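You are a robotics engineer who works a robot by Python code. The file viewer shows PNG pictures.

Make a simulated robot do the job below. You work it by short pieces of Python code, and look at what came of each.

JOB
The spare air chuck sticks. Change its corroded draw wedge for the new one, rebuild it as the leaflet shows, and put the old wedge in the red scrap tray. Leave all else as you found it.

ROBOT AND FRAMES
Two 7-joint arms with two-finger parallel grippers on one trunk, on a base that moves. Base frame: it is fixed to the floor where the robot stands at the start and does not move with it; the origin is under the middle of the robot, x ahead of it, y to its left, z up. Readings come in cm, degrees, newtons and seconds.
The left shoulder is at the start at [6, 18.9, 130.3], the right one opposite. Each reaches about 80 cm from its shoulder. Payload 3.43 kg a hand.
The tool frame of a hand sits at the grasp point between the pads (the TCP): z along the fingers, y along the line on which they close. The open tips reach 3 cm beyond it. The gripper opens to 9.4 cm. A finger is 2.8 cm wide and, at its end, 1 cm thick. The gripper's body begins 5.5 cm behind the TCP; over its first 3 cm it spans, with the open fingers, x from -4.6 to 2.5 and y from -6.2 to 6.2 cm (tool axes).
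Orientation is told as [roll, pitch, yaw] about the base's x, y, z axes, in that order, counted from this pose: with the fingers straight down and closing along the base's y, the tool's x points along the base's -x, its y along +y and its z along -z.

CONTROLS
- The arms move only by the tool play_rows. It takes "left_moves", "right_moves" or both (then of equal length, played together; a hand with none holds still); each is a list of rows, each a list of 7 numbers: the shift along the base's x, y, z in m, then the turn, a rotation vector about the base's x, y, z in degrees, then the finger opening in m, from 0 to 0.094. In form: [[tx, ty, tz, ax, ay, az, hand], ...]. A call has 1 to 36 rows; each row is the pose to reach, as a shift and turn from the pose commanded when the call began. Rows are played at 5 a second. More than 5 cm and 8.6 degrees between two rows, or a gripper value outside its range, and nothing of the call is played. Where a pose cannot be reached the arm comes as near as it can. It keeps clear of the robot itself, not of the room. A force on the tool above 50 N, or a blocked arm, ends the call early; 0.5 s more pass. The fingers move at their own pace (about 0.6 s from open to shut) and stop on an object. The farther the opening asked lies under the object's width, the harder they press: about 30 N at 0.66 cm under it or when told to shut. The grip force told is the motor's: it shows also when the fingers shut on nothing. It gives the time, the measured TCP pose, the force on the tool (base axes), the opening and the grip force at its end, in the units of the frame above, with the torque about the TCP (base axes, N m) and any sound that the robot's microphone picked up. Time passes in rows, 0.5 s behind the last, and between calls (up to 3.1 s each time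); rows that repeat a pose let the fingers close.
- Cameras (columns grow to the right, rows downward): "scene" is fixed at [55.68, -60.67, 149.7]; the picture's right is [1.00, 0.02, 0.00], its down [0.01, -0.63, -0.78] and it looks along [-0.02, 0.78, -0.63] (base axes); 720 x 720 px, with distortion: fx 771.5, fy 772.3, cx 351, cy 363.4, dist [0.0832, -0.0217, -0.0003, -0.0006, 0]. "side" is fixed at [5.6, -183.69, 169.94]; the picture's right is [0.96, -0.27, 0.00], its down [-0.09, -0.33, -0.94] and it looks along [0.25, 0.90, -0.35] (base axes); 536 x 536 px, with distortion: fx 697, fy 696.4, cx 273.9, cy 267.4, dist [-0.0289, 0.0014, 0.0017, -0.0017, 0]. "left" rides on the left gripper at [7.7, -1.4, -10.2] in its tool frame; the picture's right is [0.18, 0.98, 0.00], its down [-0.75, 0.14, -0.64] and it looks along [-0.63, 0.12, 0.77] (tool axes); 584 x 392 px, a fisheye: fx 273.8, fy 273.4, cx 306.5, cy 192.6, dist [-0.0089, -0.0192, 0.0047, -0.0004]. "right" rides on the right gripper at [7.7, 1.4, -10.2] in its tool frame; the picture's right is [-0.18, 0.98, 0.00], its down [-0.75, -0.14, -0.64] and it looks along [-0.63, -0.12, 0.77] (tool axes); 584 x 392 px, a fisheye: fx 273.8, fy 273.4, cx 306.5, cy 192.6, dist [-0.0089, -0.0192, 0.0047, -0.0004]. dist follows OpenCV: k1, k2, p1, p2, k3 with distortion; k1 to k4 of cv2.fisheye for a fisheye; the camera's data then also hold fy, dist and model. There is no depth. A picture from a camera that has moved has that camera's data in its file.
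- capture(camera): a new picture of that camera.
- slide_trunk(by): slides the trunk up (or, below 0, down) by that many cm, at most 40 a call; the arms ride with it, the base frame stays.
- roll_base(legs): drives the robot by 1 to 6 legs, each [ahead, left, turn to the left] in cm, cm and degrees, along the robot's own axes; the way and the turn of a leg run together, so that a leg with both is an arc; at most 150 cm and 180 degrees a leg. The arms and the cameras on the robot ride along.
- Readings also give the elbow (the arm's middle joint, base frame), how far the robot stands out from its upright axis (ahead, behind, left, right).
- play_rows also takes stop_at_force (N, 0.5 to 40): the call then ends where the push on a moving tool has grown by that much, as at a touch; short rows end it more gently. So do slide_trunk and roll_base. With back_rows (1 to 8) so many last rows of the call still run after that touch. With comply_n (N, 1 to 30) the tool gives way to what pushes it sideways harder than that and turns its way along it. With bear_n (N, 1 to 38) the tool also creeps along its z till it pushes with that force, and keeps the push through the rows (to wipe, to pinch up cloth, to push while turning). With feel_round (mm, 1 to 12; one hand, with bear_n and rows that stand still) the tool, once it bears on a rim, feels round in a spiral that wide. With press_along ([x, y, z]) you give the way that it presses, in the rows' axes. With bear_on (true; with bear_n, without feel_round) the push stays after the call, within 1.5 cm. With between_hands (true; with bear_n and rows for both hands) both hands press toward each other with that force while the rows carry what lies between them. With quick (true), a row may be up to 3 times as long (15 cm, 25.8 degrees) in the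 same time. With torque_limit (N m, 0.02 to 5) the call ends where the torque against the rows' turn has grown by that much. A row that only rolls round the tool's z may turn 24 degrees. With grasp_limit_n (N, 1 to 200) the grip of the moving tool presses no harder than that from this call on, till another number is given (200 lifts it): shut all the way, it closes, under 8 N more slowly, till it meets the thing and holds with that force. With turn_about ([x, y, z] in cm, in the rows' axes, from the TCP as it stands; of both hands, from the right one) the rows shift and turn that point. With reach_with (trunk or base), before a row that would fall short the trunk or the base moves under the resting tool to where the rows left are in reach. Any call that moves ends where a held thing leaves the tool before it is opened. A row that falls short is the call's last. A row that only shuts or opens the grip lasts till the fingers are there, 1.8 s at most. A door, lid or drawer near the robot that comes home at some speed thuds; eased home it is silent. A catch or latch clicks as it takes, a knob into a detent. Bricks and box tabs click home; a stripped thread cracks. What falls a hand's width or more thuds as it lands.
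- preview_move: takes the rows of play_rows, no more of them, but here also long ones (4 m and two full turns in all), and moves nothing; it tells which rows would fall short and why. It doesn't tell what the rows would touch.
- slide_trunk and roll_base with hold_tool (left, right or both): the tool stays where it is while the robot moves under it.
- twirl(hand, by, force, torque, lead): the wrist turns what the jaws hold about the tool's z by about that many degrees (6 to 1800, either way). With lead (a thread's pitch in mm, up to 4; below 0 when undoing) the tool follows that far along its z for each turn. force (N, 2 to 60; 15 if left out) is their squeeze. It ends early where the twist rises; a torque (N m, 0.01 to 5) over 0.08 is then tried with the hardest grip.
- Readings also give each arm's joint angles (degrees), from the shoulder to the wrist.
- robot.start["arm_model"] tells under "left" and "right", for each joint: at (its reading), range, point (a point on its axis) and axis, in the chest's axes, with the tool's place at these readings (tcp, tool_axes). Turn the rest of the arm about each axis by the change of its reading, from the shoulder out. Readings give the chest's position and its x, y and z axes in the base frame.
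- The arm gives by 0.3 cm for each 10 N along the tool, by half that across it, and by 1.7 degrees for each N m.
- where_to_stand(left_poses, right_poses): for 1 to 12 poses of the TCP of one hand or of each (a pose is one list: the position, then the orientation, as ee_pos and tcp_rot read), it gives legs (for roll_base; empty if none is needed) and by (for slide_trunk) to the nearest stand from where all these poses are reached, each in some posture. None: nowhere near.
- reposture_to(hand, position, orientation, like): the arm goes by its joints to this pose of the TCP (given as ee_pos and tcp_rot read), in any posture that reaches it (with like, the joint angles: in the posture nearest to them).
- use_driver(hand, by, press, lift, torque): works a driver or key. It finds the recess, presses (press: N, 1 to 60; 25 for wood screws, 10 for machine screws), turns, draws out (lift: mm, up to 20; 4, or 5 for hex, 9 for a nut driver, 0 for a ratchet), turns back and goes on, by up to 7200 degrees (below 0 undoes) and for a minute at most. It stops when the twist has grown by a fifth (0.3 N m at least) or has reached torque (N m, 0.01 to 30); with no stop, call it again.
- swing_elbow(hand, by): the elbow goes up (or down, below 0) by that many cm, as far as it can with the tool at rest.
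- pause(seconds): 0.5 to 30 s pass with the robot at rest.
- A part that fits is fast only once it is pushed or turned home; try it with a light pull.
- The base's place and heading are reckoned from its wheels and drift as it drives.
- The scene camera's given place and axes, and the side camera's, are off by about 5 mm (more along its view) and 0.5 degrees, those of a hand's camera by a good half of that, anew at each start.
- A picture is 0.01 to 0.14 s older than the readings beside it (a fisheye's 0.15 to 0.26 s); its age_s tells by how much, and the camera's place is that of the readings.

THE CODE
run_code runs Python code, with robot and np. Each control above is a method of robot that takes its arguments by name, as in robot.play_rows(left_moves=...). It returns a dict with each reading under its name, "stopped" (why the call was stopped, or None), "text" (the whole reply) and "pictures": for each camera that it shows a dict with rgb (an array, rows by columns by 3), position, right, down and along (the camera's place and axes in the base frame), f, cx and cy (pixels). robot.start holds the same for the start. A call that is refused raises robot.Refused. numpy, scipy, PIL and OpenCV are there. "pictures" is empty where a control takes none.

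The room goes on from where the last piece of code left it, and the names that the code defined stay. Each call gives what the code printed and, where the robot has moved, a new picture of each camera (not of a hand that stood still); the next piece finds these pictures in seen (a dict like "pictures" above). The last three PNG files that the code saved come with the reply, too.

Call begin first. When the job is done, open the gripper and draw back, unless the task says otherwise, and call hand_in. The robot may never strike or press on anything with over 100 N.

Request:
begin()

```text
The code runs in /workdir/runs/start0.
clock: 0.0
left_ee_pos: [39.19, 13.37, 106.21]
left_tcp_rot: [0.0, 0.1, 0.1]
left_force: [-0.9, -0.7, 0.3]
left_moment: [0.03, -0.04, 0.01]
left_grip_width: 9.39
left_grip_force: 0.2
left_joint angles: [-9.2, 26.0, 26.7, 109.2, 0.0, 18.1, 9.2]
left_elbow: [27.21, 15.29, 151.28]
right_ee_pos: [32.42, -13.18, 112.55]
right_tcp_rot: [-0.1, 0.1, -0.1]
right_force: [0.4, 0.2, 0.2]
right_moment: [0.0, -0.04, -0.01]
right_grip_width: 9.4
right_grip_force: 0.1
right_joint angles: [-12.3, 10.2, 22.6, 127.0, 0.0, 20.1, 12.3]
right_elbow: [20.22, -15.83, 157.47]
trunk travel left (down, up): [-87.5, 11.5]
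robot x, y, heading: [-0.54, 0.1, -0.2]
stands out: [43.7, 23.0, 26.4, 26.7]
chest position: [0.17, -0.05, 130.35]
chest axes: [[1.0, 0.0, -0.0014], [0.0, 1.0, 0.0], [0.0014, 0.0, 1.0]]
at 0 s; pictures: scene, right, left, side
```

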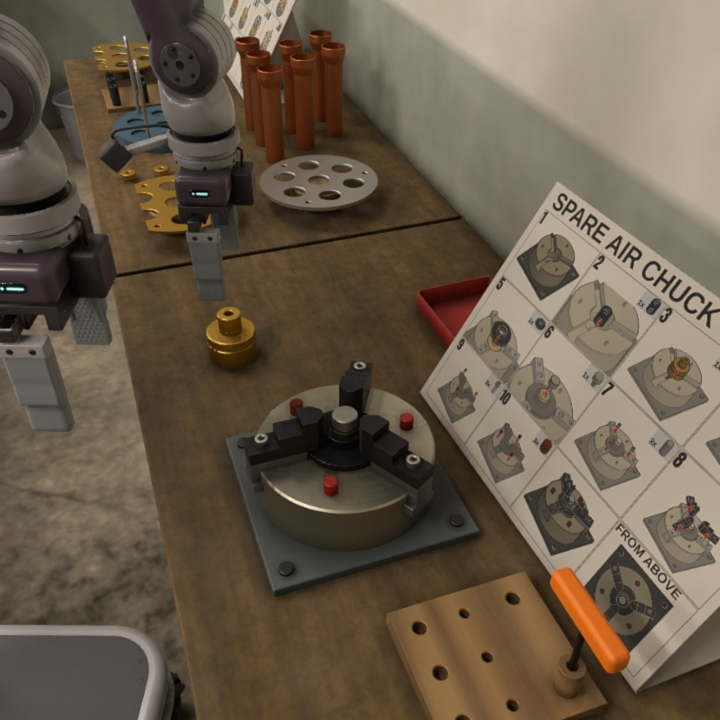

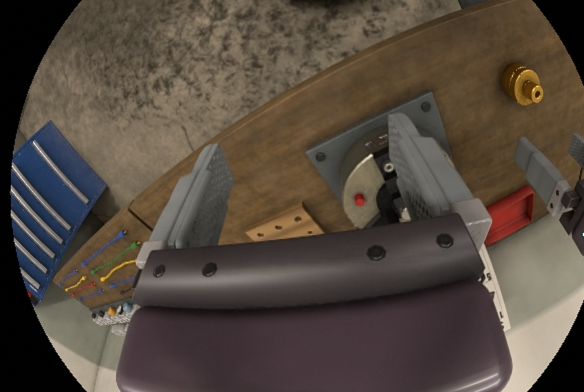

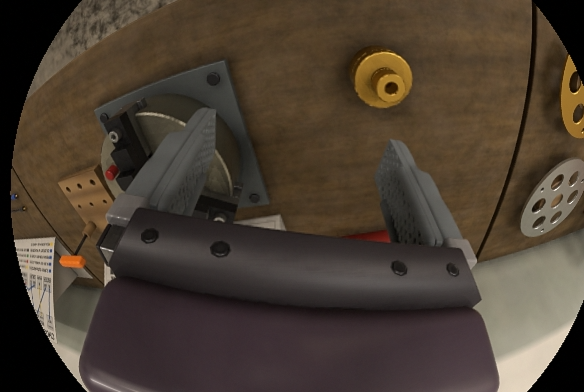

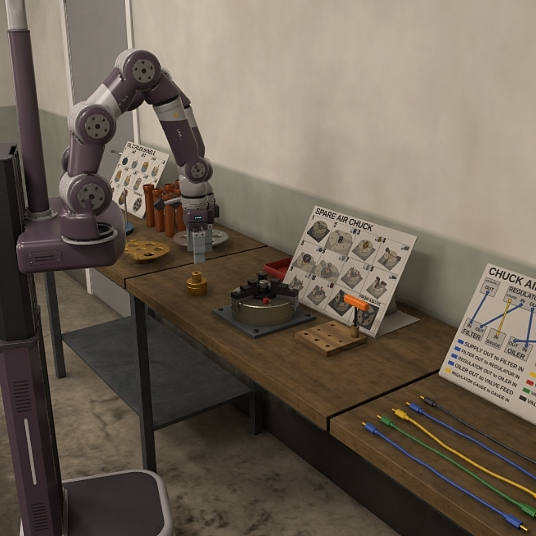

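```python
from PIL import Image
import cv2, json
print(robot.start.keys())
S=robot.start['pictures']
for k,v in S.items(): print(k, {a:(b if a!='rgb' else b.shape) for a,b in v.items()})
print(robot.start['arm_model'])
def crop(im,box,s,name):
    x0,y0,x1,y1=box
    Image.fromarray(im[y0:y1,x0:x1]).resize((int((x1-x0)*s),int((y1-y0)*s)),Image.BICUBIC).save(name)
crop(S['scene']['rgb'],(410,170,720,700),2.6,'a.png')
crop(S['scene']['rgb'],(200,330,500,610),4,'b.png')
crop(S['side']['rgb'],(170,190,430,370),5,'c.png')
```

```text
dict_keys(['stopped', 'text', 'clock', 'left_ee_pos', 'left_tcp_rot', 'left_force', 'left_moment', 'left_grip_width', 'left_grip_force', 'left_joint angles', 'left_elbow', 'right_ee_pos', 'right_tcp_rot', 'right_force', 'right_moment', 'right_grip_width', 'right_grip_force', 'right_joint angles', 'right_elbow', 'trunk travel left (down, up)', 'robot x, y, heading', 'stands out', 'chest position', 'chest axes', 'pictures', 'arm_model'])
scene {'position': array([ 55.68, -60.67, 149.7 ]), 'right': array([0.9998, 0.0224, 0.    ]), 'down': array([ 0.0141, -0.6297, -0.7767]), 'along': array([-0.0174,  0.7765, -0.6299]), 'f': 771.5, 'cx': 351.0, 'cy': 363.4, 'fy': 772.3, 'dist': array([ 0.0832, -0.0217, -0.0003, -0.0006,  0.    ]), 'model': 'radial', 'age_s': 0.073, 'rgb': (720, 720, 3)}
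right {'position': array([ 24.69, -11.7 , 122.84]), 'right': array([1.843e-01, 9.829e-01, 6.000e-04]), 'down': array([ 0.7547, -0.1419,  0.6405]), 'along': array([ 0.6296, -0.1175, -0.768 ]), 'f': 273.8, 'cx': 306.5, 'cy': 192.6, 'fy': 273.4, 'dist': array([-0.0089, -0.0192,  0.0047, -0.0004]), 'model': 'fisheye', 'age_s': 0.165, 'rgb': (392, 584, 3)}
left {'position': array([ 31.51,  12.16, 116.4 ]), 'right': array([-1.848e-01,  9.828e-01, -4.000e-04]), 'down': array([0.7537, 0.142 , 0.6417]), 'along': array([ 0.6307,  0.1183, -0.767 ]), 'f': 273.8, 'cx': 306.5, 'cy': 192.6, 'fy': 273.4, 'dist': array([-0.0089, -0.0192,  0.0047, -0.0004]), 'model': 'fisheye', 'age_s': 0.205, 'rgb': (392, 584, 3)}
side {'position': array([   5.6 , -183.69,  169.94]), 'right': array([ 0.9627, -0.2705,  0.    ]), 'down': array([-0.0938, -0.3338, -0.938 ]), 'along': array([ 0.2537,  0.903 , -0.3467]), 'f': 697.0, 'cx': 273.9, 'cy': 267.4, 'fy': 696.4, 'dist': array([-0.0289,  0.0014,  0.0017, -0.0017,  0.    ]), 'model': 'radial', 'age_s': 0.097, 'rgb': (536, 536, 3)}
{'left': {'at': [-9.23, 26.01, 26.73, 109.16, -0.02, 18.08, 9.25], 'range': [[-129.0, 129.0], [-18.0, 155.0], [-26.0, 95.0], [2.0, 147.0], [-164.0, 164.0], [-115.0, 55.0], [-172.0, 172.0]], 'point': [[5.84, 18.88, -9.95], [5.82, 18.88, 0.05], [12.67, 17.77, 14.33], [27.21, 15.4, 21.2], [33.13, 14.44, 14.06], [38.79, 13.53, -3.42], [38.8, 13.53, -10.42]], 'axis': [[-0.0014, 0.0, 1.0], [0.1604, 0.9871, 0.0002], [0.1604, 0.9871, 0.0002], [0.1604, 0.9871, 0.0002], [-0.308, 0.0499, 0.9501], [0.1607, 0.987, 0.0003], [-0.0018, 0.0, 1.0]], 'slides': [False, False, False, False, False, False, False], 'tcp': [38.83, 13.53, -23.92], 'tool_axes': [[-1.0, 0.0, -0.0018], [0.0, 1.0, 0.0], [0.0018, 0.0, -1.0]]}, 'right': {'at': [-12.3, 10.24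, 22.59, 127.04, -0.02, 20.12, 12.31], 'range': [[-129.0, 129.0], [-18.0, 155.0], [-26.0, 95.0], [2.0, 147.0], [-164.0, 164.0], [-115.0, 55.0], [-172.0, 172.0]], 'point': [[5.84, -18.88, -9.95], [5.82, -18.88, 0.05], [8.56, -18.28, 15.68], [19.8, -15.83, 27.15], [25.9, -14.5, 20.23], [32.11, -13.15, 2.97], [32.12, -13.15, -4.03]], 'axis': [[0.0014, 0.0, -1.0], [-0.213, 0.9771, -0.0003], [-0.213, 0.9771, -0.0003], [-0.213, 0.9771, -0.0003], [0.3376, 0.0733, -0.9384], [-0.2133, 0.977, -0.0004], [0.0016, -0.0001, -1.0]], 'slides': [False, False, False, False, False, False, False], 'tcp': [32.15, -13.15, -17.53], 'tool_axes': [[-1.0, -0.0001, -0.0016], [-0.0001, 1.0, -0.0001], [0.0016, -0.0001, -1.0]]}}
at 0 s; pictures: a.png, b.png, c.png
```

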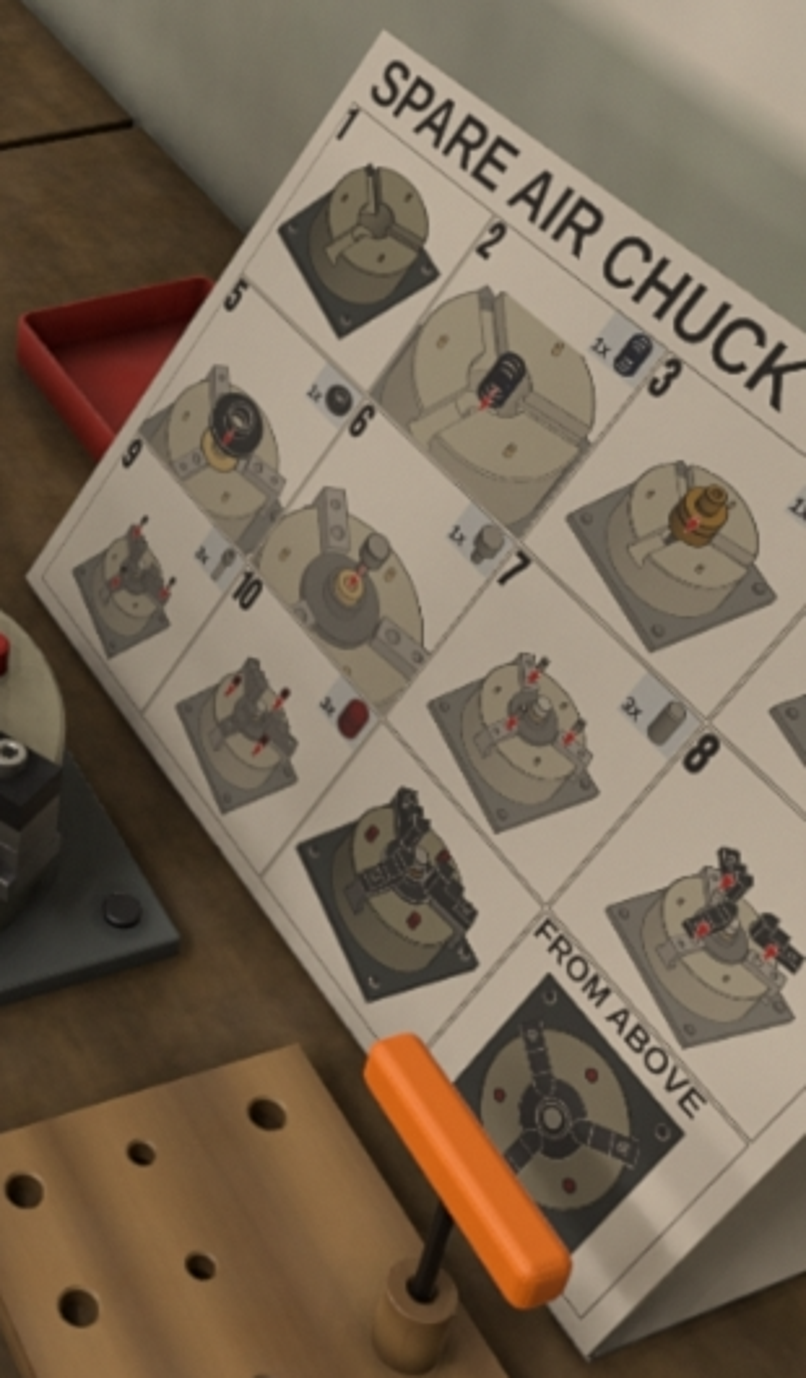

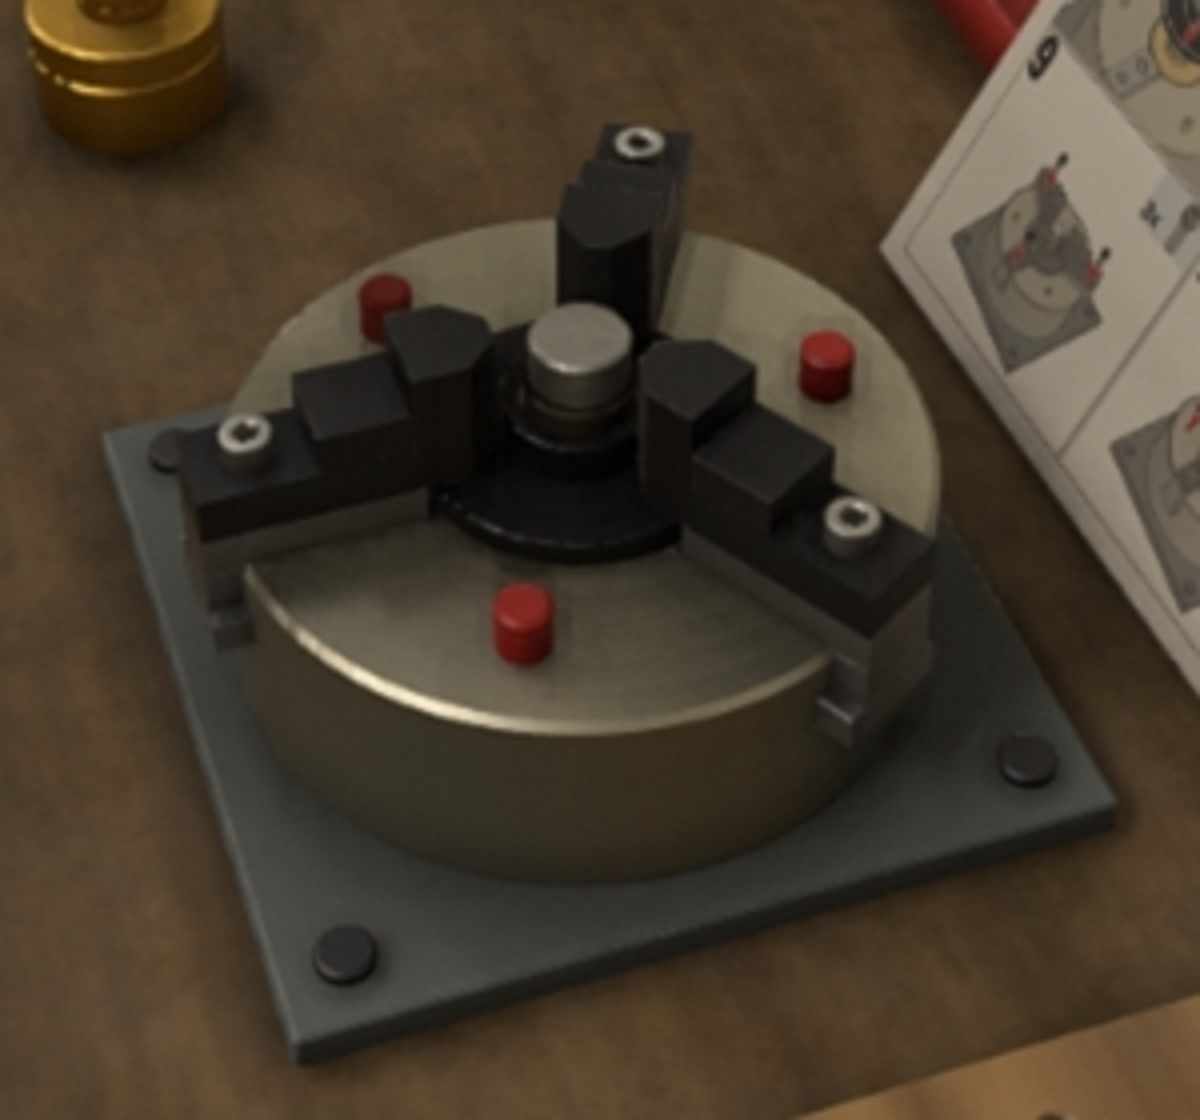

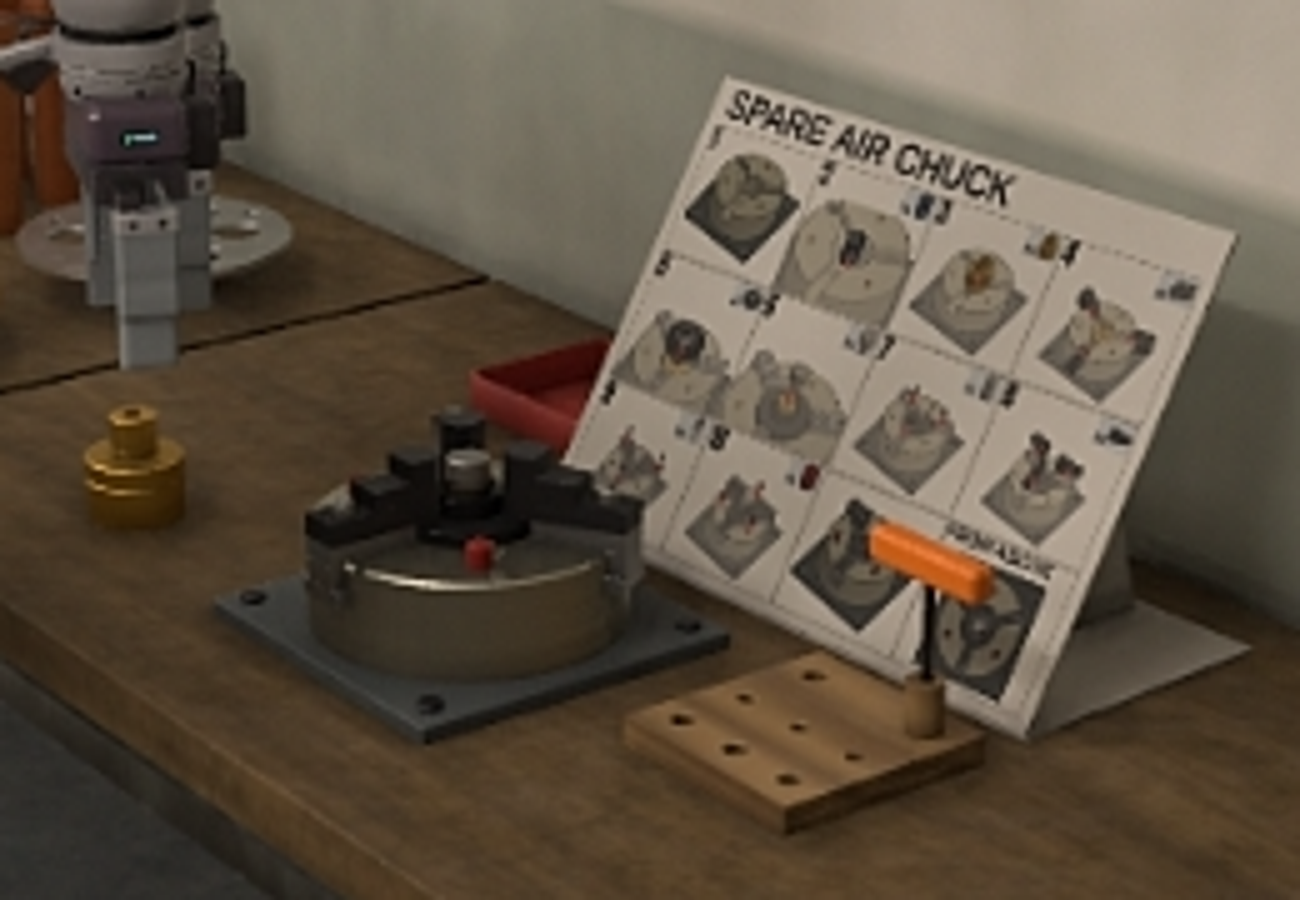

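```python
import time
from scipy.spatial.transform import Rotation as Rot
from scipy.optimize import least_squares
np.set_printoptions(precision=2,suppress=True,linewidth=160)
def camR(c): return np.array([c['right'],c['down'],c['along']],float)
def proj(c,P):
    P=np.atleast_2d(np.array(P,float))
    q=(P-np.array(c['position']))@camR(c).T
    d=c['dist']
    if c['model']=='fisheye':
        r=np.hypot(q[:,0],q[:,1]); th=np.arctan2(r,q[:,2])
        td=th*(1+d[0]*th**2+d[1]*th**4+d[2]*th**6+d[3]*th**8)
        s=td/np.maximum(r,1e-9); x=q[:,0]*s; y=q[:,1]*s
    else:
        a=q[:,0]/q[:,2]; b=q[:,1]/q[:,2]; r2=a*a+b*b
        k=1+d[0]*r2+d[1]*r2**2+d[4]*r2**3
        x=a*k+2*d[2]*a*b+d[3]*(r2+2*a*a); y=b*k+d[2]*(r2+2*b*b)+2*d[3]*a*b
    return np.stack([c['f']*x+c['cx'],c['fy']*y+c['cy']],1)
def ray(c,uv):
    uv=np.atleast_2d(np.array(uv,float))
    x=(uv[:,0]-c['cx'])/c['f']; y=(uv[:,1]-c['cy'])/c['fy']; d=c['dist']
    if c['model']=='fisheye':
        td=np.hypot(x,y); th=td.copy()
        for i in range(20):
            f=th*(1+d[0]*th**2+d[1]*th**4+d[2]*th**6+d[3]*th**8)-td
            fp=1+3*d[0]*th**2+5*d[1]*th**4+7*d[2]*th**6+9*d[3]*th**8
            th-=f/fp
        s=np.sin(th)/np.maximum(td,1e-9); v=np.stack([x*s,y*s,np.cos(th)],1)
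    else:
        a=x.copy(); b=y.copy()
        for i in range(20):
            r2=a*a+b*b;k=1+d[0]*r2+d[1]*r2**2+d[4]*r2**3
            a,b=(x-2*d[2]*a*b-d[3]*(r2+2*a*a))/k,(y-d[2]*(r2+2*b*b)-2*d[3]*a*b)/k
        v=np.stack([a,b,np.ones_like(a)],1); v/=np.linalg.norm(v,axis=1)[:,None]
    return v@camR(c)
def onz(c,uv,z):
    v=ray(c,uv); p=np.array(c['position']); t=(z-p[2])/v[:,2]
    r=p+v*t[:,None]
    return r[0] if np.ndim(uv)==1 else r
def tri(*obs):
    A=np.zeros((3,3));b=np.zeros(3)
    for c,uv in obs:
        v=ray(c,uv)[0]; M=np.eye(3)-np.outer(v,v); A+=M; b+=M@np.array(c['position'])
    P=np.linalg.solve(A,b)
    return P,[float(np.round(np.linalg.norm(proj(c,P)[0]-np.array(uv)),1)) for c,uv in obs]
sc=S['scene'];sd=S['side']
def A_(u,v): return (200+(u+.5)/4-.5,330+(v+.5)/4-.5)
def B_(u,v): return (170+(u+.5)/5-.5,190+(v+.5)/5-.5)
print('knob',tri((sc,A_(580,336)),(sd,B_(466,459))))
print('plug',tri((sc,A_(523,602)),(sd,B_(478,541))))
print('plate c1',tri((sc,A_(300,1045)),(sd,B_(424,731))))
print('plate c2',tri((sc,A_(1114,802)),(sd,B_(729,633))))
print('plate c3',tri((sc,A_(104,436)),(sd,B_(213,597))))
print('wedge',tri((sc,(228.5,314)),(sd,B_(133,413)),(S['left'],(391,88)),(S['right'],(538,94))))
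def C_(u,v): return (410+(u+.5)/2.6-.5,170+(v+.5)/2.6-.5)
print('leaf TL',tri((sc,C_(385,30)),(sd,B_(728,76))))
print('leaf BL',onz(sc,C_(27,577),85))
print('leaf BR',tri((sc,C_(590,1358)),(sd,B_(1028,738))))
print('block',tri((sc,C_(300,1045)),(sd,B_(818,652))))
print('key',tri((sc,C_(468,1165)),(sd,B_(930,556))))
print('tray',tri((sc,C_(20,318)),(sd,B_(470,372))))
```

```text
knob (array([53.46, -2.59, 96.23]), [3.3, 1.1])
plug (array([52.26, -9.77, 94.14]), [3.6, 1.2])
plate c1 (array([ 47.2 , -16.89,  86.4 ]), [2.9, 1.0])
plate c2 (array([67.28, -9.52, 86.67]), [2.6, 0.9])
plate c3 (array([39.46,  3.27, 86.67]), [3.1, 1.2])
wedge (array([37.68, 21.53, 91.65]), [4.2, 1.3, 1.2, 1.3])
leaf TL (array([ 75.79,  16.94, 112.41]), [3.1, 1.0])
leaf BL [62.81 13.59 85.  ]
leaf BR (array([ 78.91, -25.76,  86.08]), [2.2, 0.6])
block (array([ 70.93, -14.87,  87.38]), [4.5, 1.4])
key (array([ 72.48, -26.62,  97.97]), [4.9, 1.3])
tray (array([62.69, 31.04, 88.82]), [3.0, 1.3])
at 0 s; pictures: none, as the robot has not moved
```

```python
R0=np.diag([-1.,1,-1])
def Rm(rpy): return Rot.from_euler('xyz',rpy,degrees=True).as_matrix()@R0
def rpy_of(R): return Rot.from_matrix(R@R0).as_euler('xyz',degrees=True)
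st=dict(robot.start)
G={'left':0.094,'right':0.094}
def upd(r,show=None):
    global st
    for k,v in r.items():
        if k not in('pictures',): st[k]=v
    if r.get('stopped'): print('STOPPED:',r['stopped'])
    return r
def pos(h): return np.array(st[h+'_ee_pos'],float)
def rot(h): return Rm(st[h+'_tcp_rot'])
def stat(h):
    print(h,'p',pos(h),'r',st[h+'_tcp_rot'],'F',st[h+'_force'],'M',st[h+'_moment'],'w',st[h+'_grip_width'],'gf',st[h+'_grip_force'],'t',st['clock'])
def mkrows(h,p=None,R=None,g=None,step=3.0,astep=7.0,hold=0,nmin=1):
    d=np.zeros(3) if p is None else np.array(p,float)-pos(h)
    if R is None: rv=np.zeros(3)
    else:
        R=np.array(R,float)
        if R.shape==(3,): R=Rm(R)
        rv=Rot.from_matrix(R@rot(h).T).as_rotvec(degrees=True)
    n=int(max(nmin,np.ceil(np.linalg.norm(d)/step),np.ceil(np.linalg.norm(rv)/astep)))
    gg=G[h] if g is None else g/100
    rows=[list(d/100*(i/n))+list(rv*i/n)+[gg] for i in range(1,n+1)]
    rows+= [rows[-1]]*hold
    return [[float(x) for x in r] for r in rows]
def play(h,rows,**kw):
    r=robot.play_rows(**{h+'_moves':rows},**kw); G[h]=rows[-1][6]
    return upd(r)
def go(h,p=None,R=None,g=None,step=3.0,astep=7.0,hold=0,nmin=1,**kw):
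    rows=mkrows(h,p,R,g,step,astep,hold,nmin)
    if len(rows)>36:
        r=play(h,rows[:30],**kw)
        if r['stopped']: return r
        return go(h,p,R,g,step,astep,hold,nmin,**kw)
    return play(h,rows,**kw)
def rel(h,d,g=None,step=1.0,hold=0,nmin=1,**kw):
    return go(h,pos(h)+np.array(d,float),None,g,step,hold=hold,nmin=nmin,**kw)
def prev(h,p,R):
    r=robot.preview_move(**{h+'_moves':mkrows(h,p,R,step=8,astep=15)}); print(r['text'])
def cap(c):
    r=robot.capture(camera=c); return r['pictures'][c]
def RY(yaw,pitch=0,roll=0): return Rm([roll,pitch,yaw])
prev('right',[62,-12,116],[0,-60,21])
prev('right',[70,-12,113],[0,-65,21])
```

```text
every row is in reach
every row is in reach
at 0 s; pictures: scene, side
```

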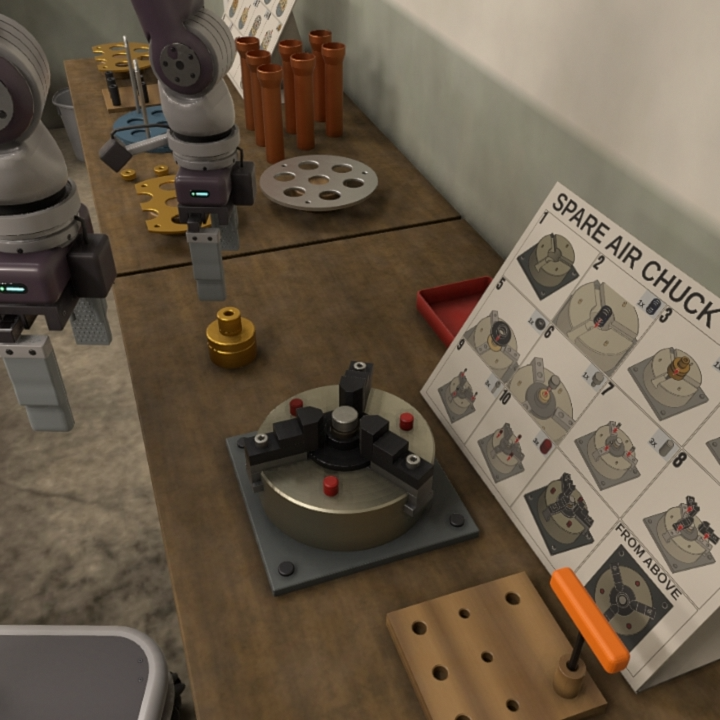

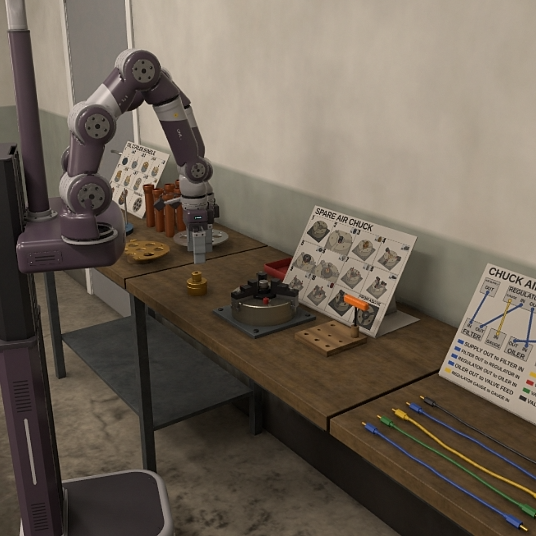

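```python
r=go('right',[70,-12,116],[0,-55,21]); print(r['text'])
c=cap('right')
TL=np.array([75.79,16.94,112.41]);BL=np.array([63.0,12.9,85.8]);BR=np.array([78.91,-25.76,86.08])
def rect(c,O,U,V,w,h,ppc,name=None):
    U=np.array(U,float);V=np.array(V,float);U/=np.linalg.norm(U);V/=np.linalg.norm(V)
    W=int(w*ppc);H=int(h*ppc)
    i,j=np.meshgrid(np.arange(W),np.arange(H))
    P=np.array(O)+i.reshape(-1,1)/ppc*U+j.reshape(-1,1)/ppc*V
    uv=proj(c,P).reshape(H,W,2).astype(np.float32)
    im=cv2.remap(c['rgb'],uv[...,0],uv[...,1],cv2.INTER_CUBIC)
    if name: Image.fromarray(im).save(name)
    return im
rect(c,TL,BR-BL,BL-TL,43,31,32,'a.png');
rect(S['scene'],TL,BR-BL,BL-TL,43,31,32,'b.png');
```

```text
clock: 3.9
left_ee_pos: [39.19, 13.35, 106.23]
left_tcp_rot: [0.0, 0.1, 0.1]
left_force: [-0.7, -0.1, -0.3]
left_moment: [0.0, 0.01, 0.0]
left_grip_width: 9.39
left_grip_force: 0.0
left_joint angles: [-9.3, 25.9, 26.7, 109.3, 0.0, 18.1, 9.3]
left_elbow: [27.17, 15.39, 151.28]
right_ee_pos: [69.89, -11.99, 116.0]
right_tcp_rot: [-0.2, -54.9, 21.1]
right_force: [-0.3, 0.3, 0.1]
right_moment: [-0.01, 0.01, 0.02]
right_grip_width: 9.4
right_grip_force: 0.0
right_joint angles: [-1.1, 28.3, 70.8, 20.5, 66.6, 17.6, -77.5]
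right_elbow: [28.35, -18.61, 138.64]
right joints allow a turn about the tool's z of: [310.0, -110.0]
trunk travel left (down, up): [-87.5, 11.5]
robot x, y, heading: [-0.54, 0.1, -0.2]
stands out: [74.8, 23.0, 26.4, 25.6]
chest position: [0.23, -0.01, 130.17]
chest axes: [[1.0, 0.0, -0.002], [0.0, 1.0, 0.0001], [0.002, -0.0001, 1.0]]
at 4 s; pictures: scene, right, side, a.png, b.png
```

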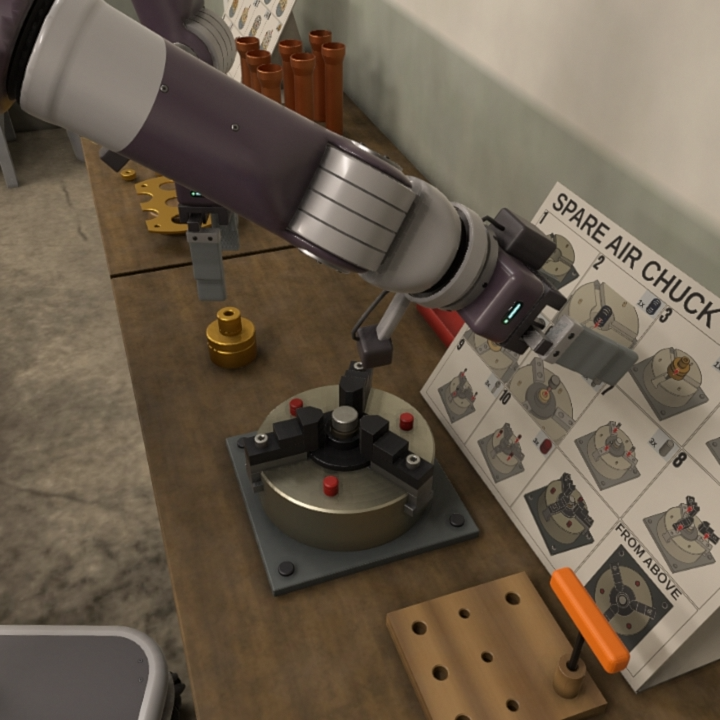

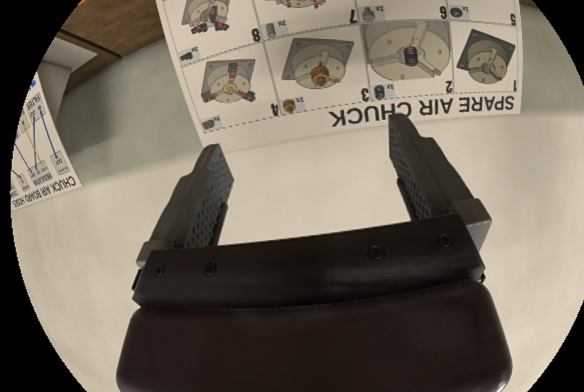

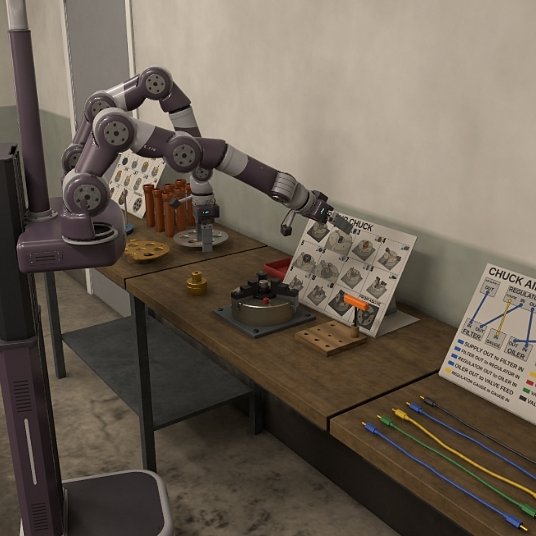

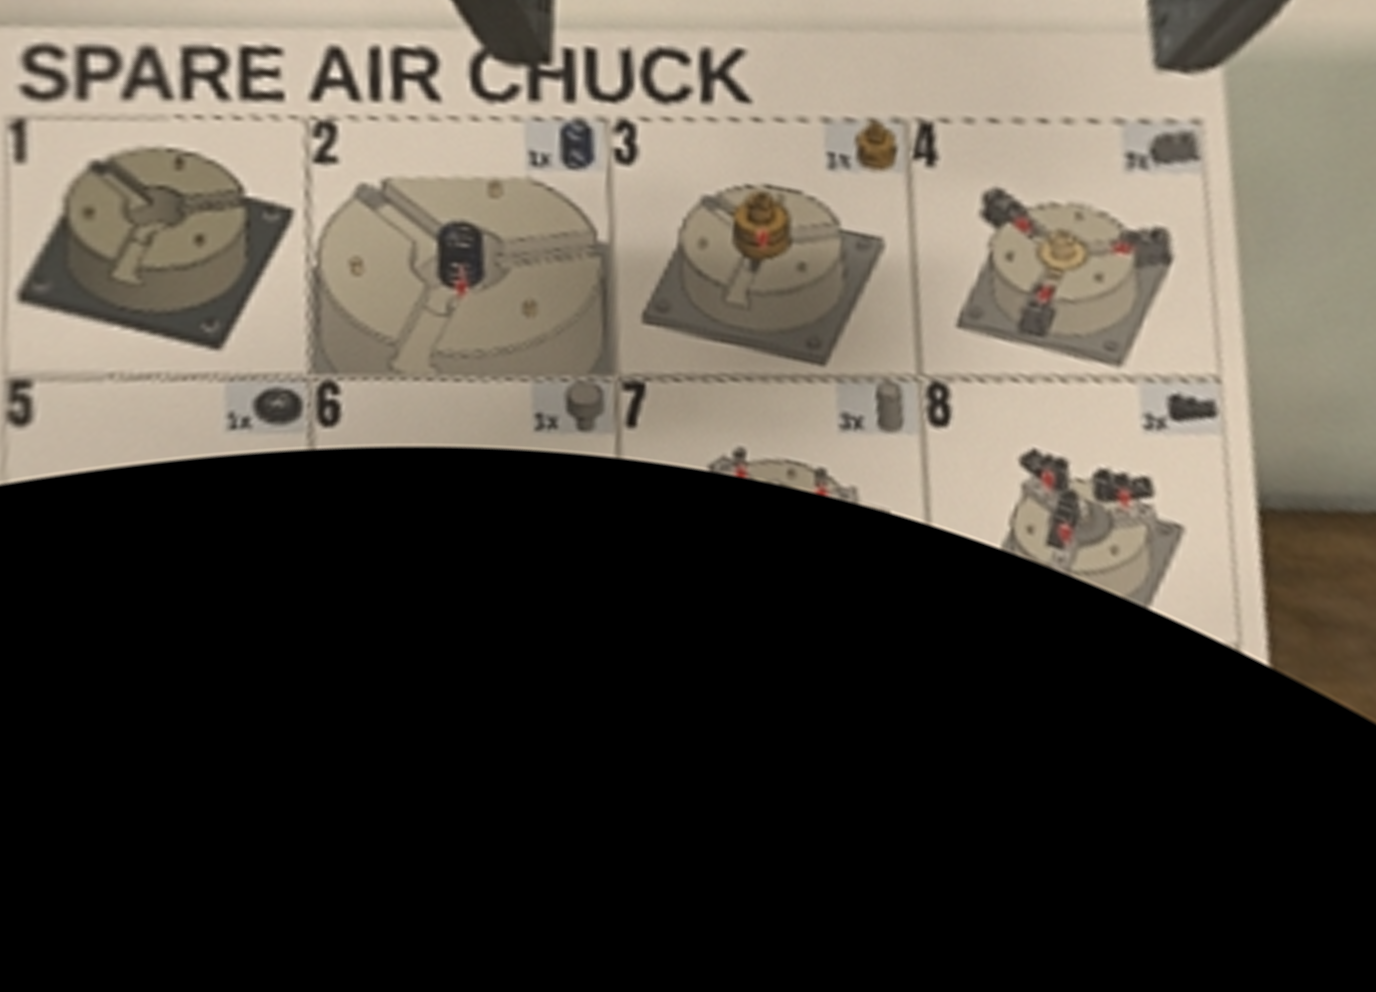

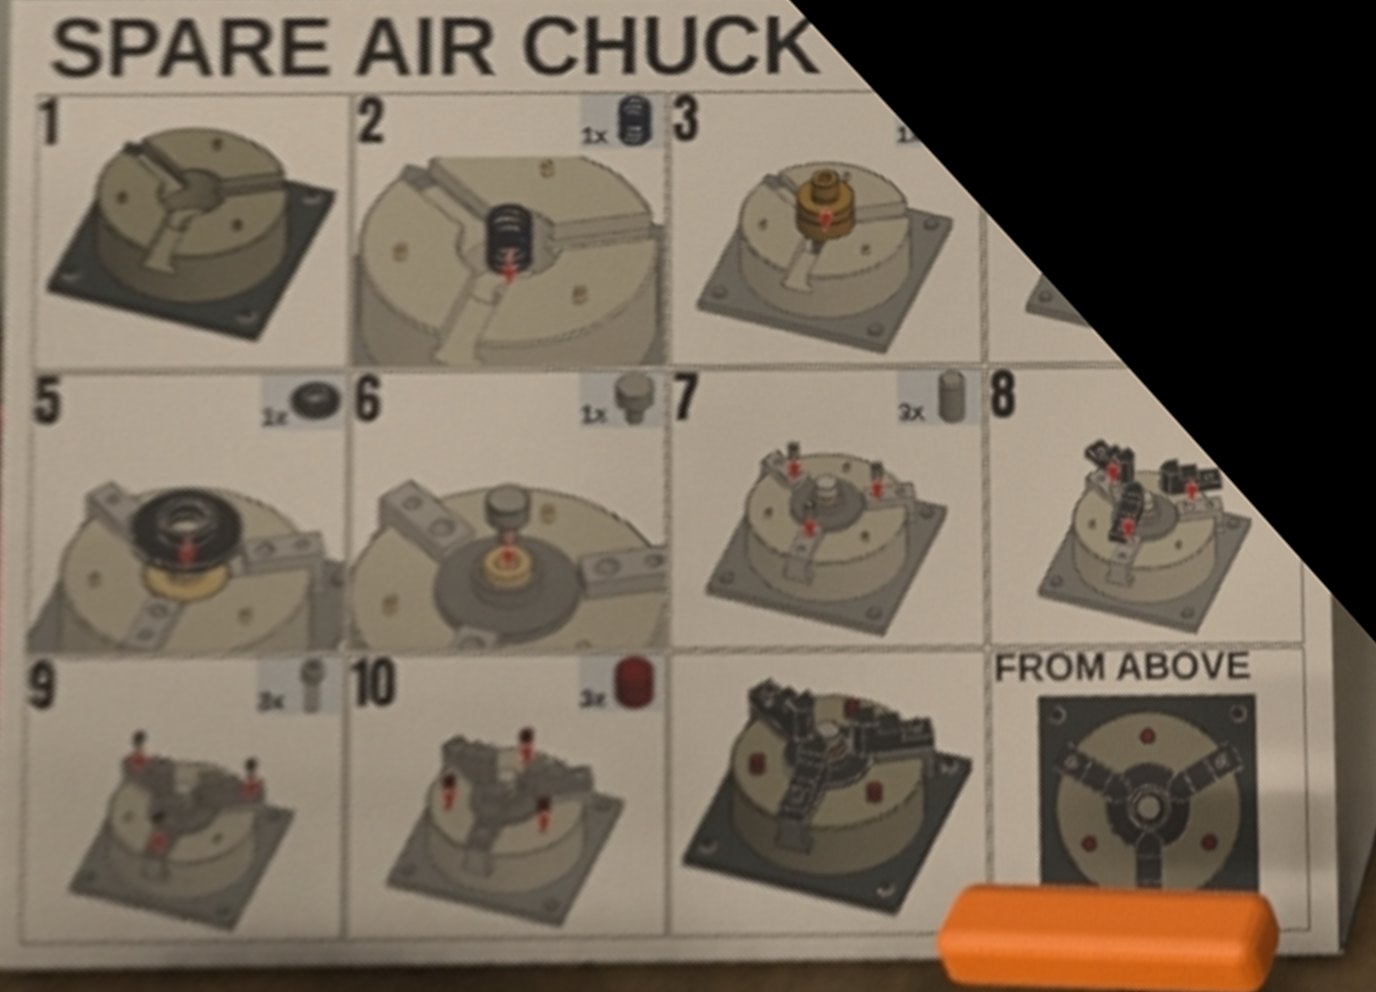

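```python
import pickle,os
V={}
def snap(name,h):
    c=dict(cap(h)); c['tcp']=pos(h) if h in('left','right') else None; c['R']=rot(h) if h in('left','right') else None; c['cam']=h
    V[name]=c; return c
go('left',[33,32,112],[0,0,0])
go('right',[53.4,-3,112],[0,0,21])
ims=[]
for i,yaw in enumerate([21,-40,-100]):
    r=go('right',[53.4,-3,104],[0,0,yaw],hold=2); stat('right'); print(st['right_joint angles'])
    ims.append(snap('r%d'%i,'right')['rgb'])
for i,im in enumerate(ims): crop(im,(130,0,490,240),3.5,'abc'[i]+'.png')
```

```text
right p [ 53.31  -3.39 104.  ] r [0.6, 0.2, 21.0] F [0.3, -0.3, 0.9] M [0.0, 0.03, 0.01] w 9.4 gf 0.0 t 10.4
[-17.9, 49.0, 25.9, 60.6, 0.8, 44.7, -3.7]
right p [ 53.32  -2.97 103.95] r [0.0, 0.2, -39.9] F [0.1, 0.1, -0.2] M [0.03, 0.02, 0.0] w 9.4 gf 0.0 t 12.7
[-18.5, 49.6, 25.3, 60.3, 0.2, 44.9, 58.3]
right p [ 53.41  -2.96 104.06] r [-0.2, -0.2, -100.1] F [0.1, -0.9, 0.3] M [-0.05, 0.02, 0.02] w 9.4 gf 0.1 t 15.1
[-18.7, 49.7, 25.0, 60.3, -0.3, 45.0, 118.9]
at 15 s; pictures: scene, right, left, side, a.png, b.png, c.png
```

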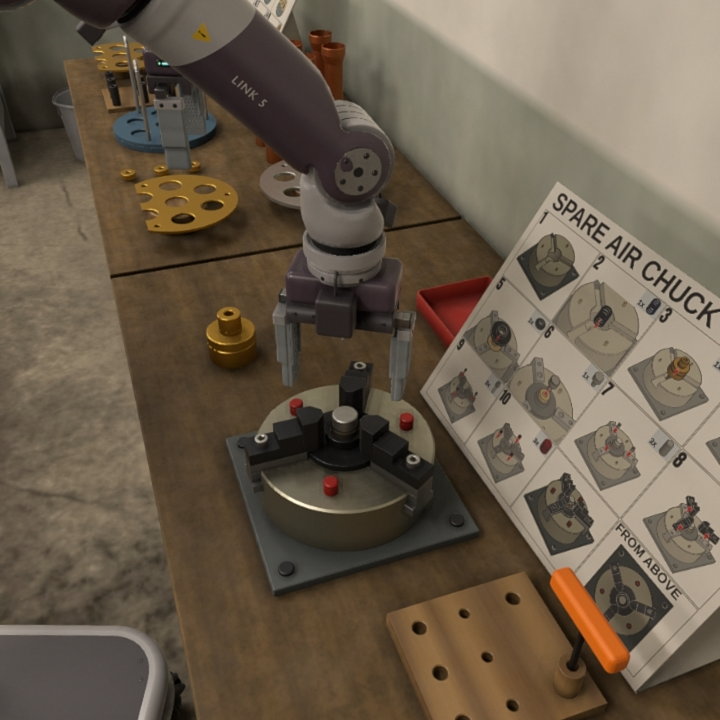

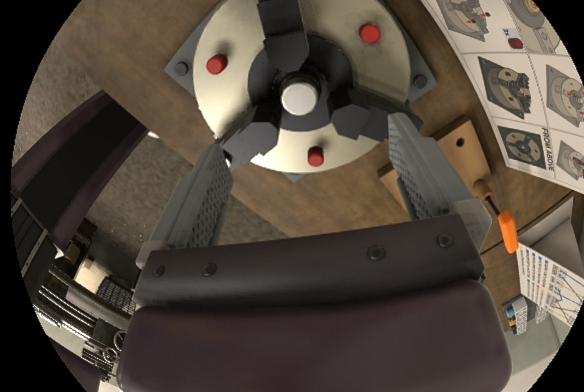

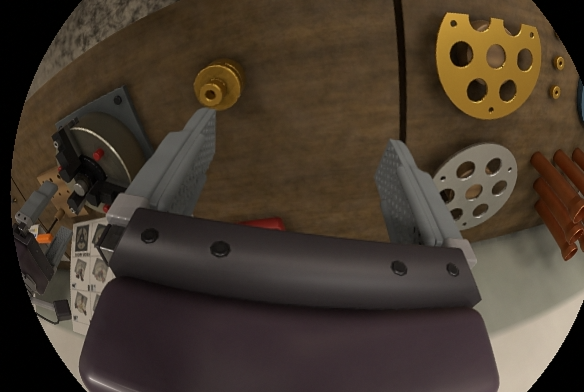

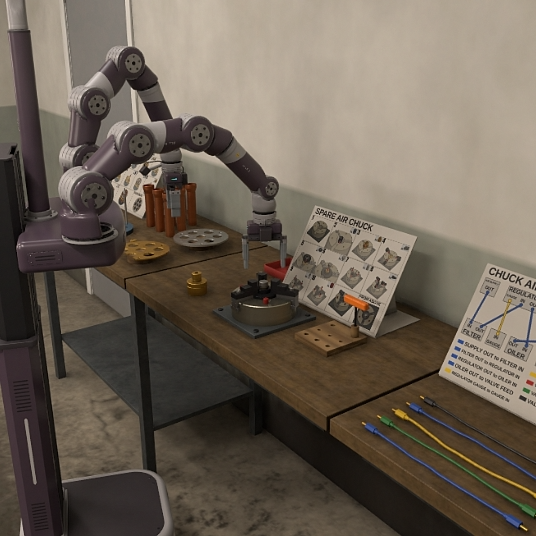

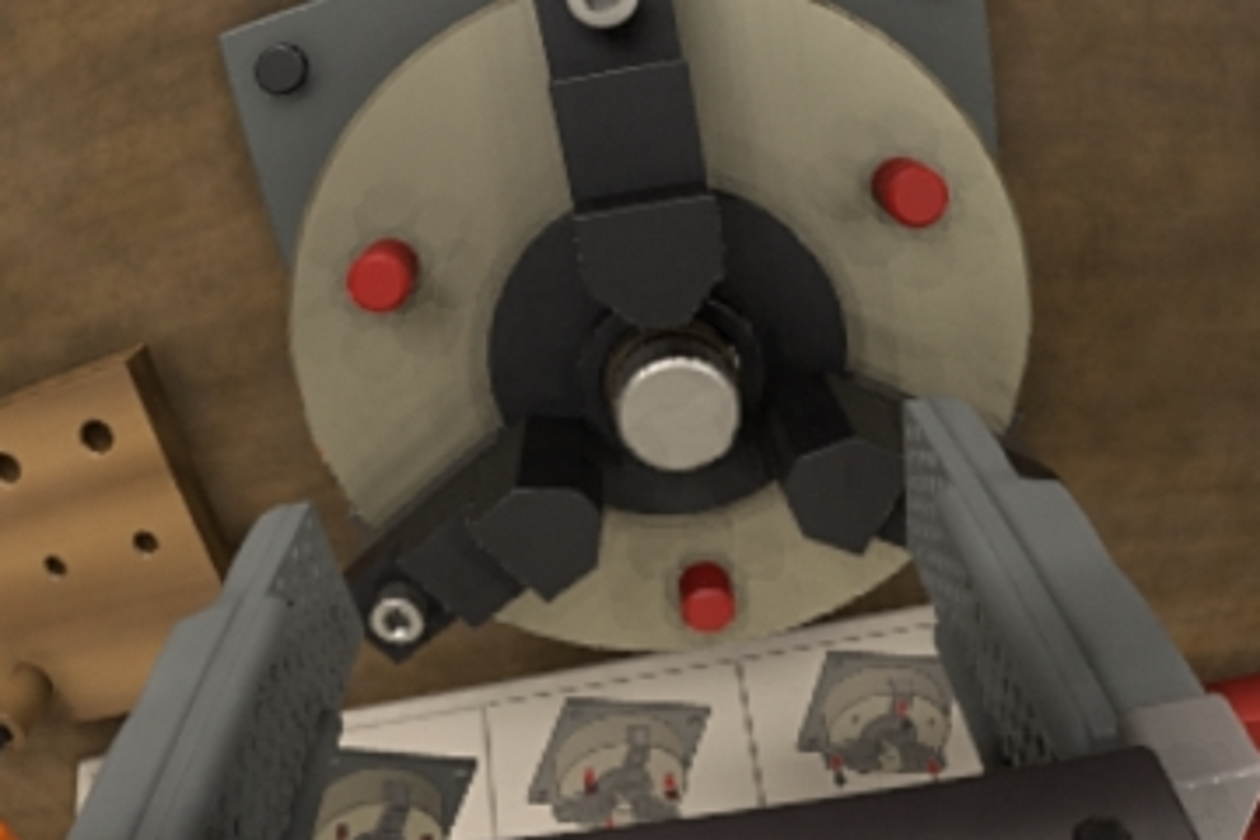

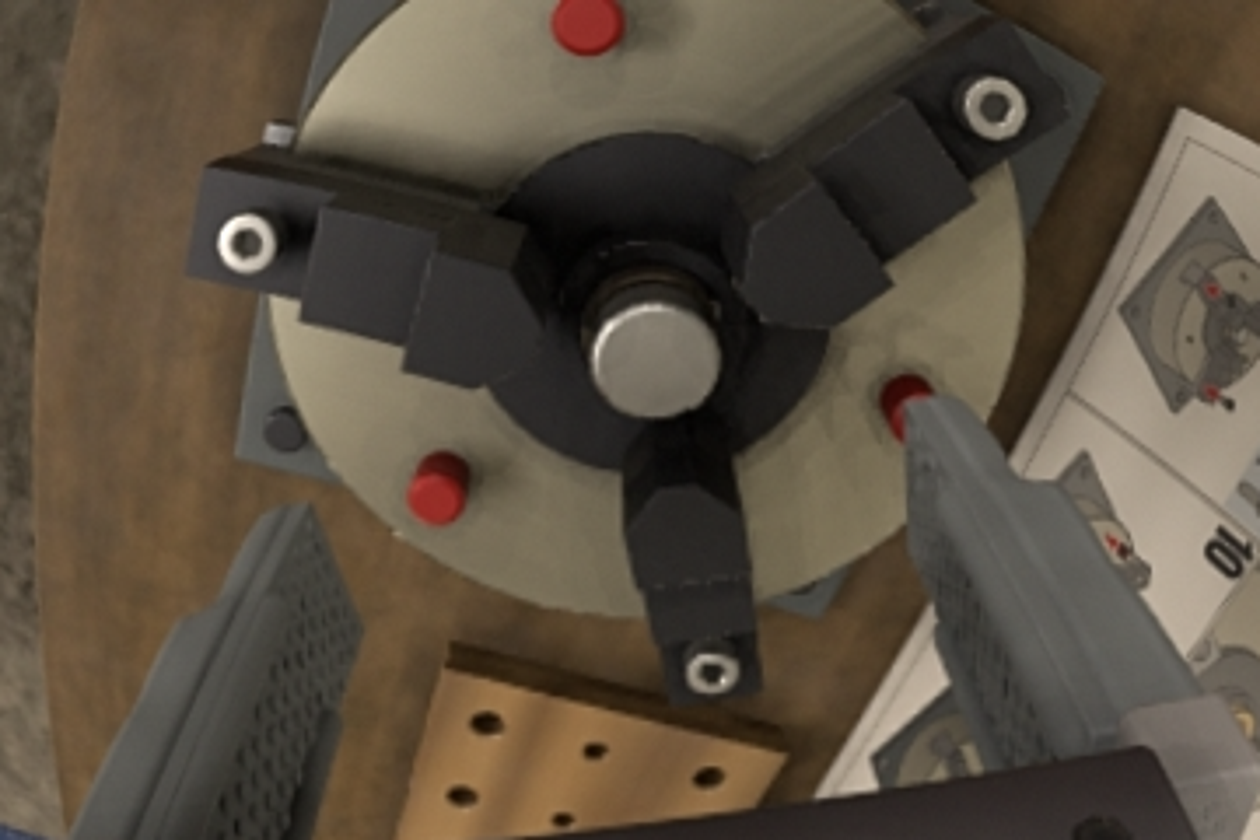

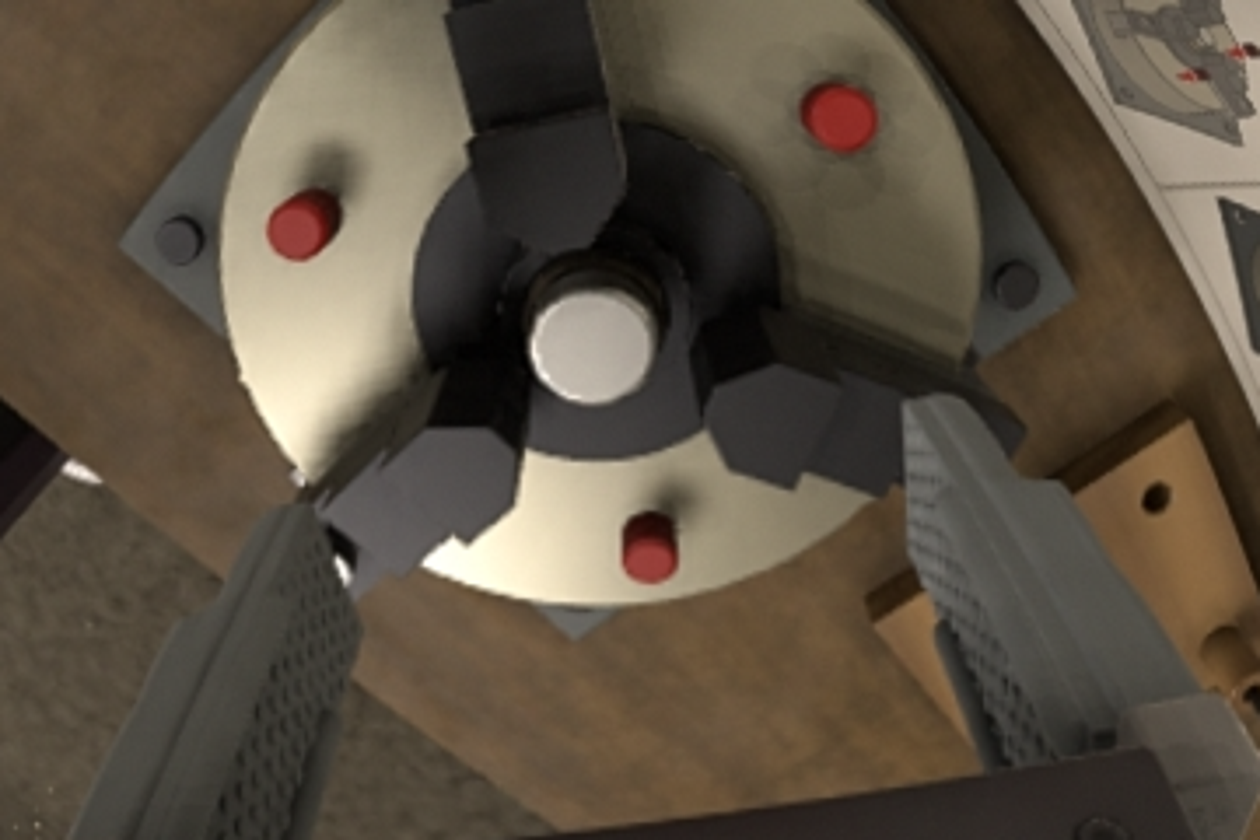

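```python
C0=np.array([53.5,-3.1,94.])
def lookpose(h,T,yaw,pitch,dist,uv=(300,105)):
    # TCP pose that puts T at pixel uv, dist cm from the camera
    R=RY(yaw,pitch)
    c0=S[h]; Rt0=Rm(robot.start[h+'_tcp_rot']); p0=np.array(robot.start[h+'_ee_pos'])
    v=ray(c0,uv)[0]@Rt0; off=(c0['position']-p0)@Rt0
    return np.array(T)-R@(off+v*dist),R
def look(h,name,T,yaw,pitch,dist,uv=(300,105),zmin=102):
    p,R=lookpose(h,T,yaw,pitch,dist,uv)
    assert p[2]>=zmin,p
    go(h,p,R,hold=2); c=snap(name,h); print(name,pos(h),st[h+'_tcp_rot']); return c
for i,(yaw,pit,d) in enumerate([(-130,10,24),(-70,20,24),(-10,-15,27),(-10,25,24),(45,10,23),(90,10,25),(135,10,24),(21,10,30)]):
    look('right','r%d'%(i+3),C0,yaw,pit,d)
def sheet(names,box=(130,0,490,220),s=1.3,cols=3,name='a.png',ims=None):
    T=[]
    for k,n in enumerate(names):
        x0,y0,x1,y1=box
        im=V[n]['rgb'] if ims is None else ims[k]
        T.append(cv2.resize(im[y0:y1,x0:x1],None,fx=s,fy=s,interpolation=cv2.INTER_CUBIC))
    while len(T)%cols: T.append(T[0]*0)
    Image.fromarray(np.vstack([np.hstack(T[i:i+cols]) for i in range(0,len(T),cols)])).save(name)
sheet(['r%d'%i for i in range(3,11)])
```

```text
r3 [ 53.26  -4.38 105.93] [0.2, 10.0, -129.9]
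r4 [ 55.22  -6.17 105.58] [0.0, 20.1, -69.9]
r5 [ 47.94  -1.23 107.95] [0.0, -15.2, -10.0]
r6 [ 53.48  -2.15 106.34] [-0.3, 6.6, -10.2]
r7 [ 53.49  -2.25 106.03] [-0.3, 6.8, 0.0]
r8 [ 52.63  -1.99 107.06] [0.0, 10.2, 90.2]
r9 [ 52.19  -2.84 106.02] [-0.1, 9.8, 134.9]
r10 [ 52.51  -2.35 109.22] [-0.4, 9.7, 71.2]
at 32 s; pictures: scene, right, side, a.png
```

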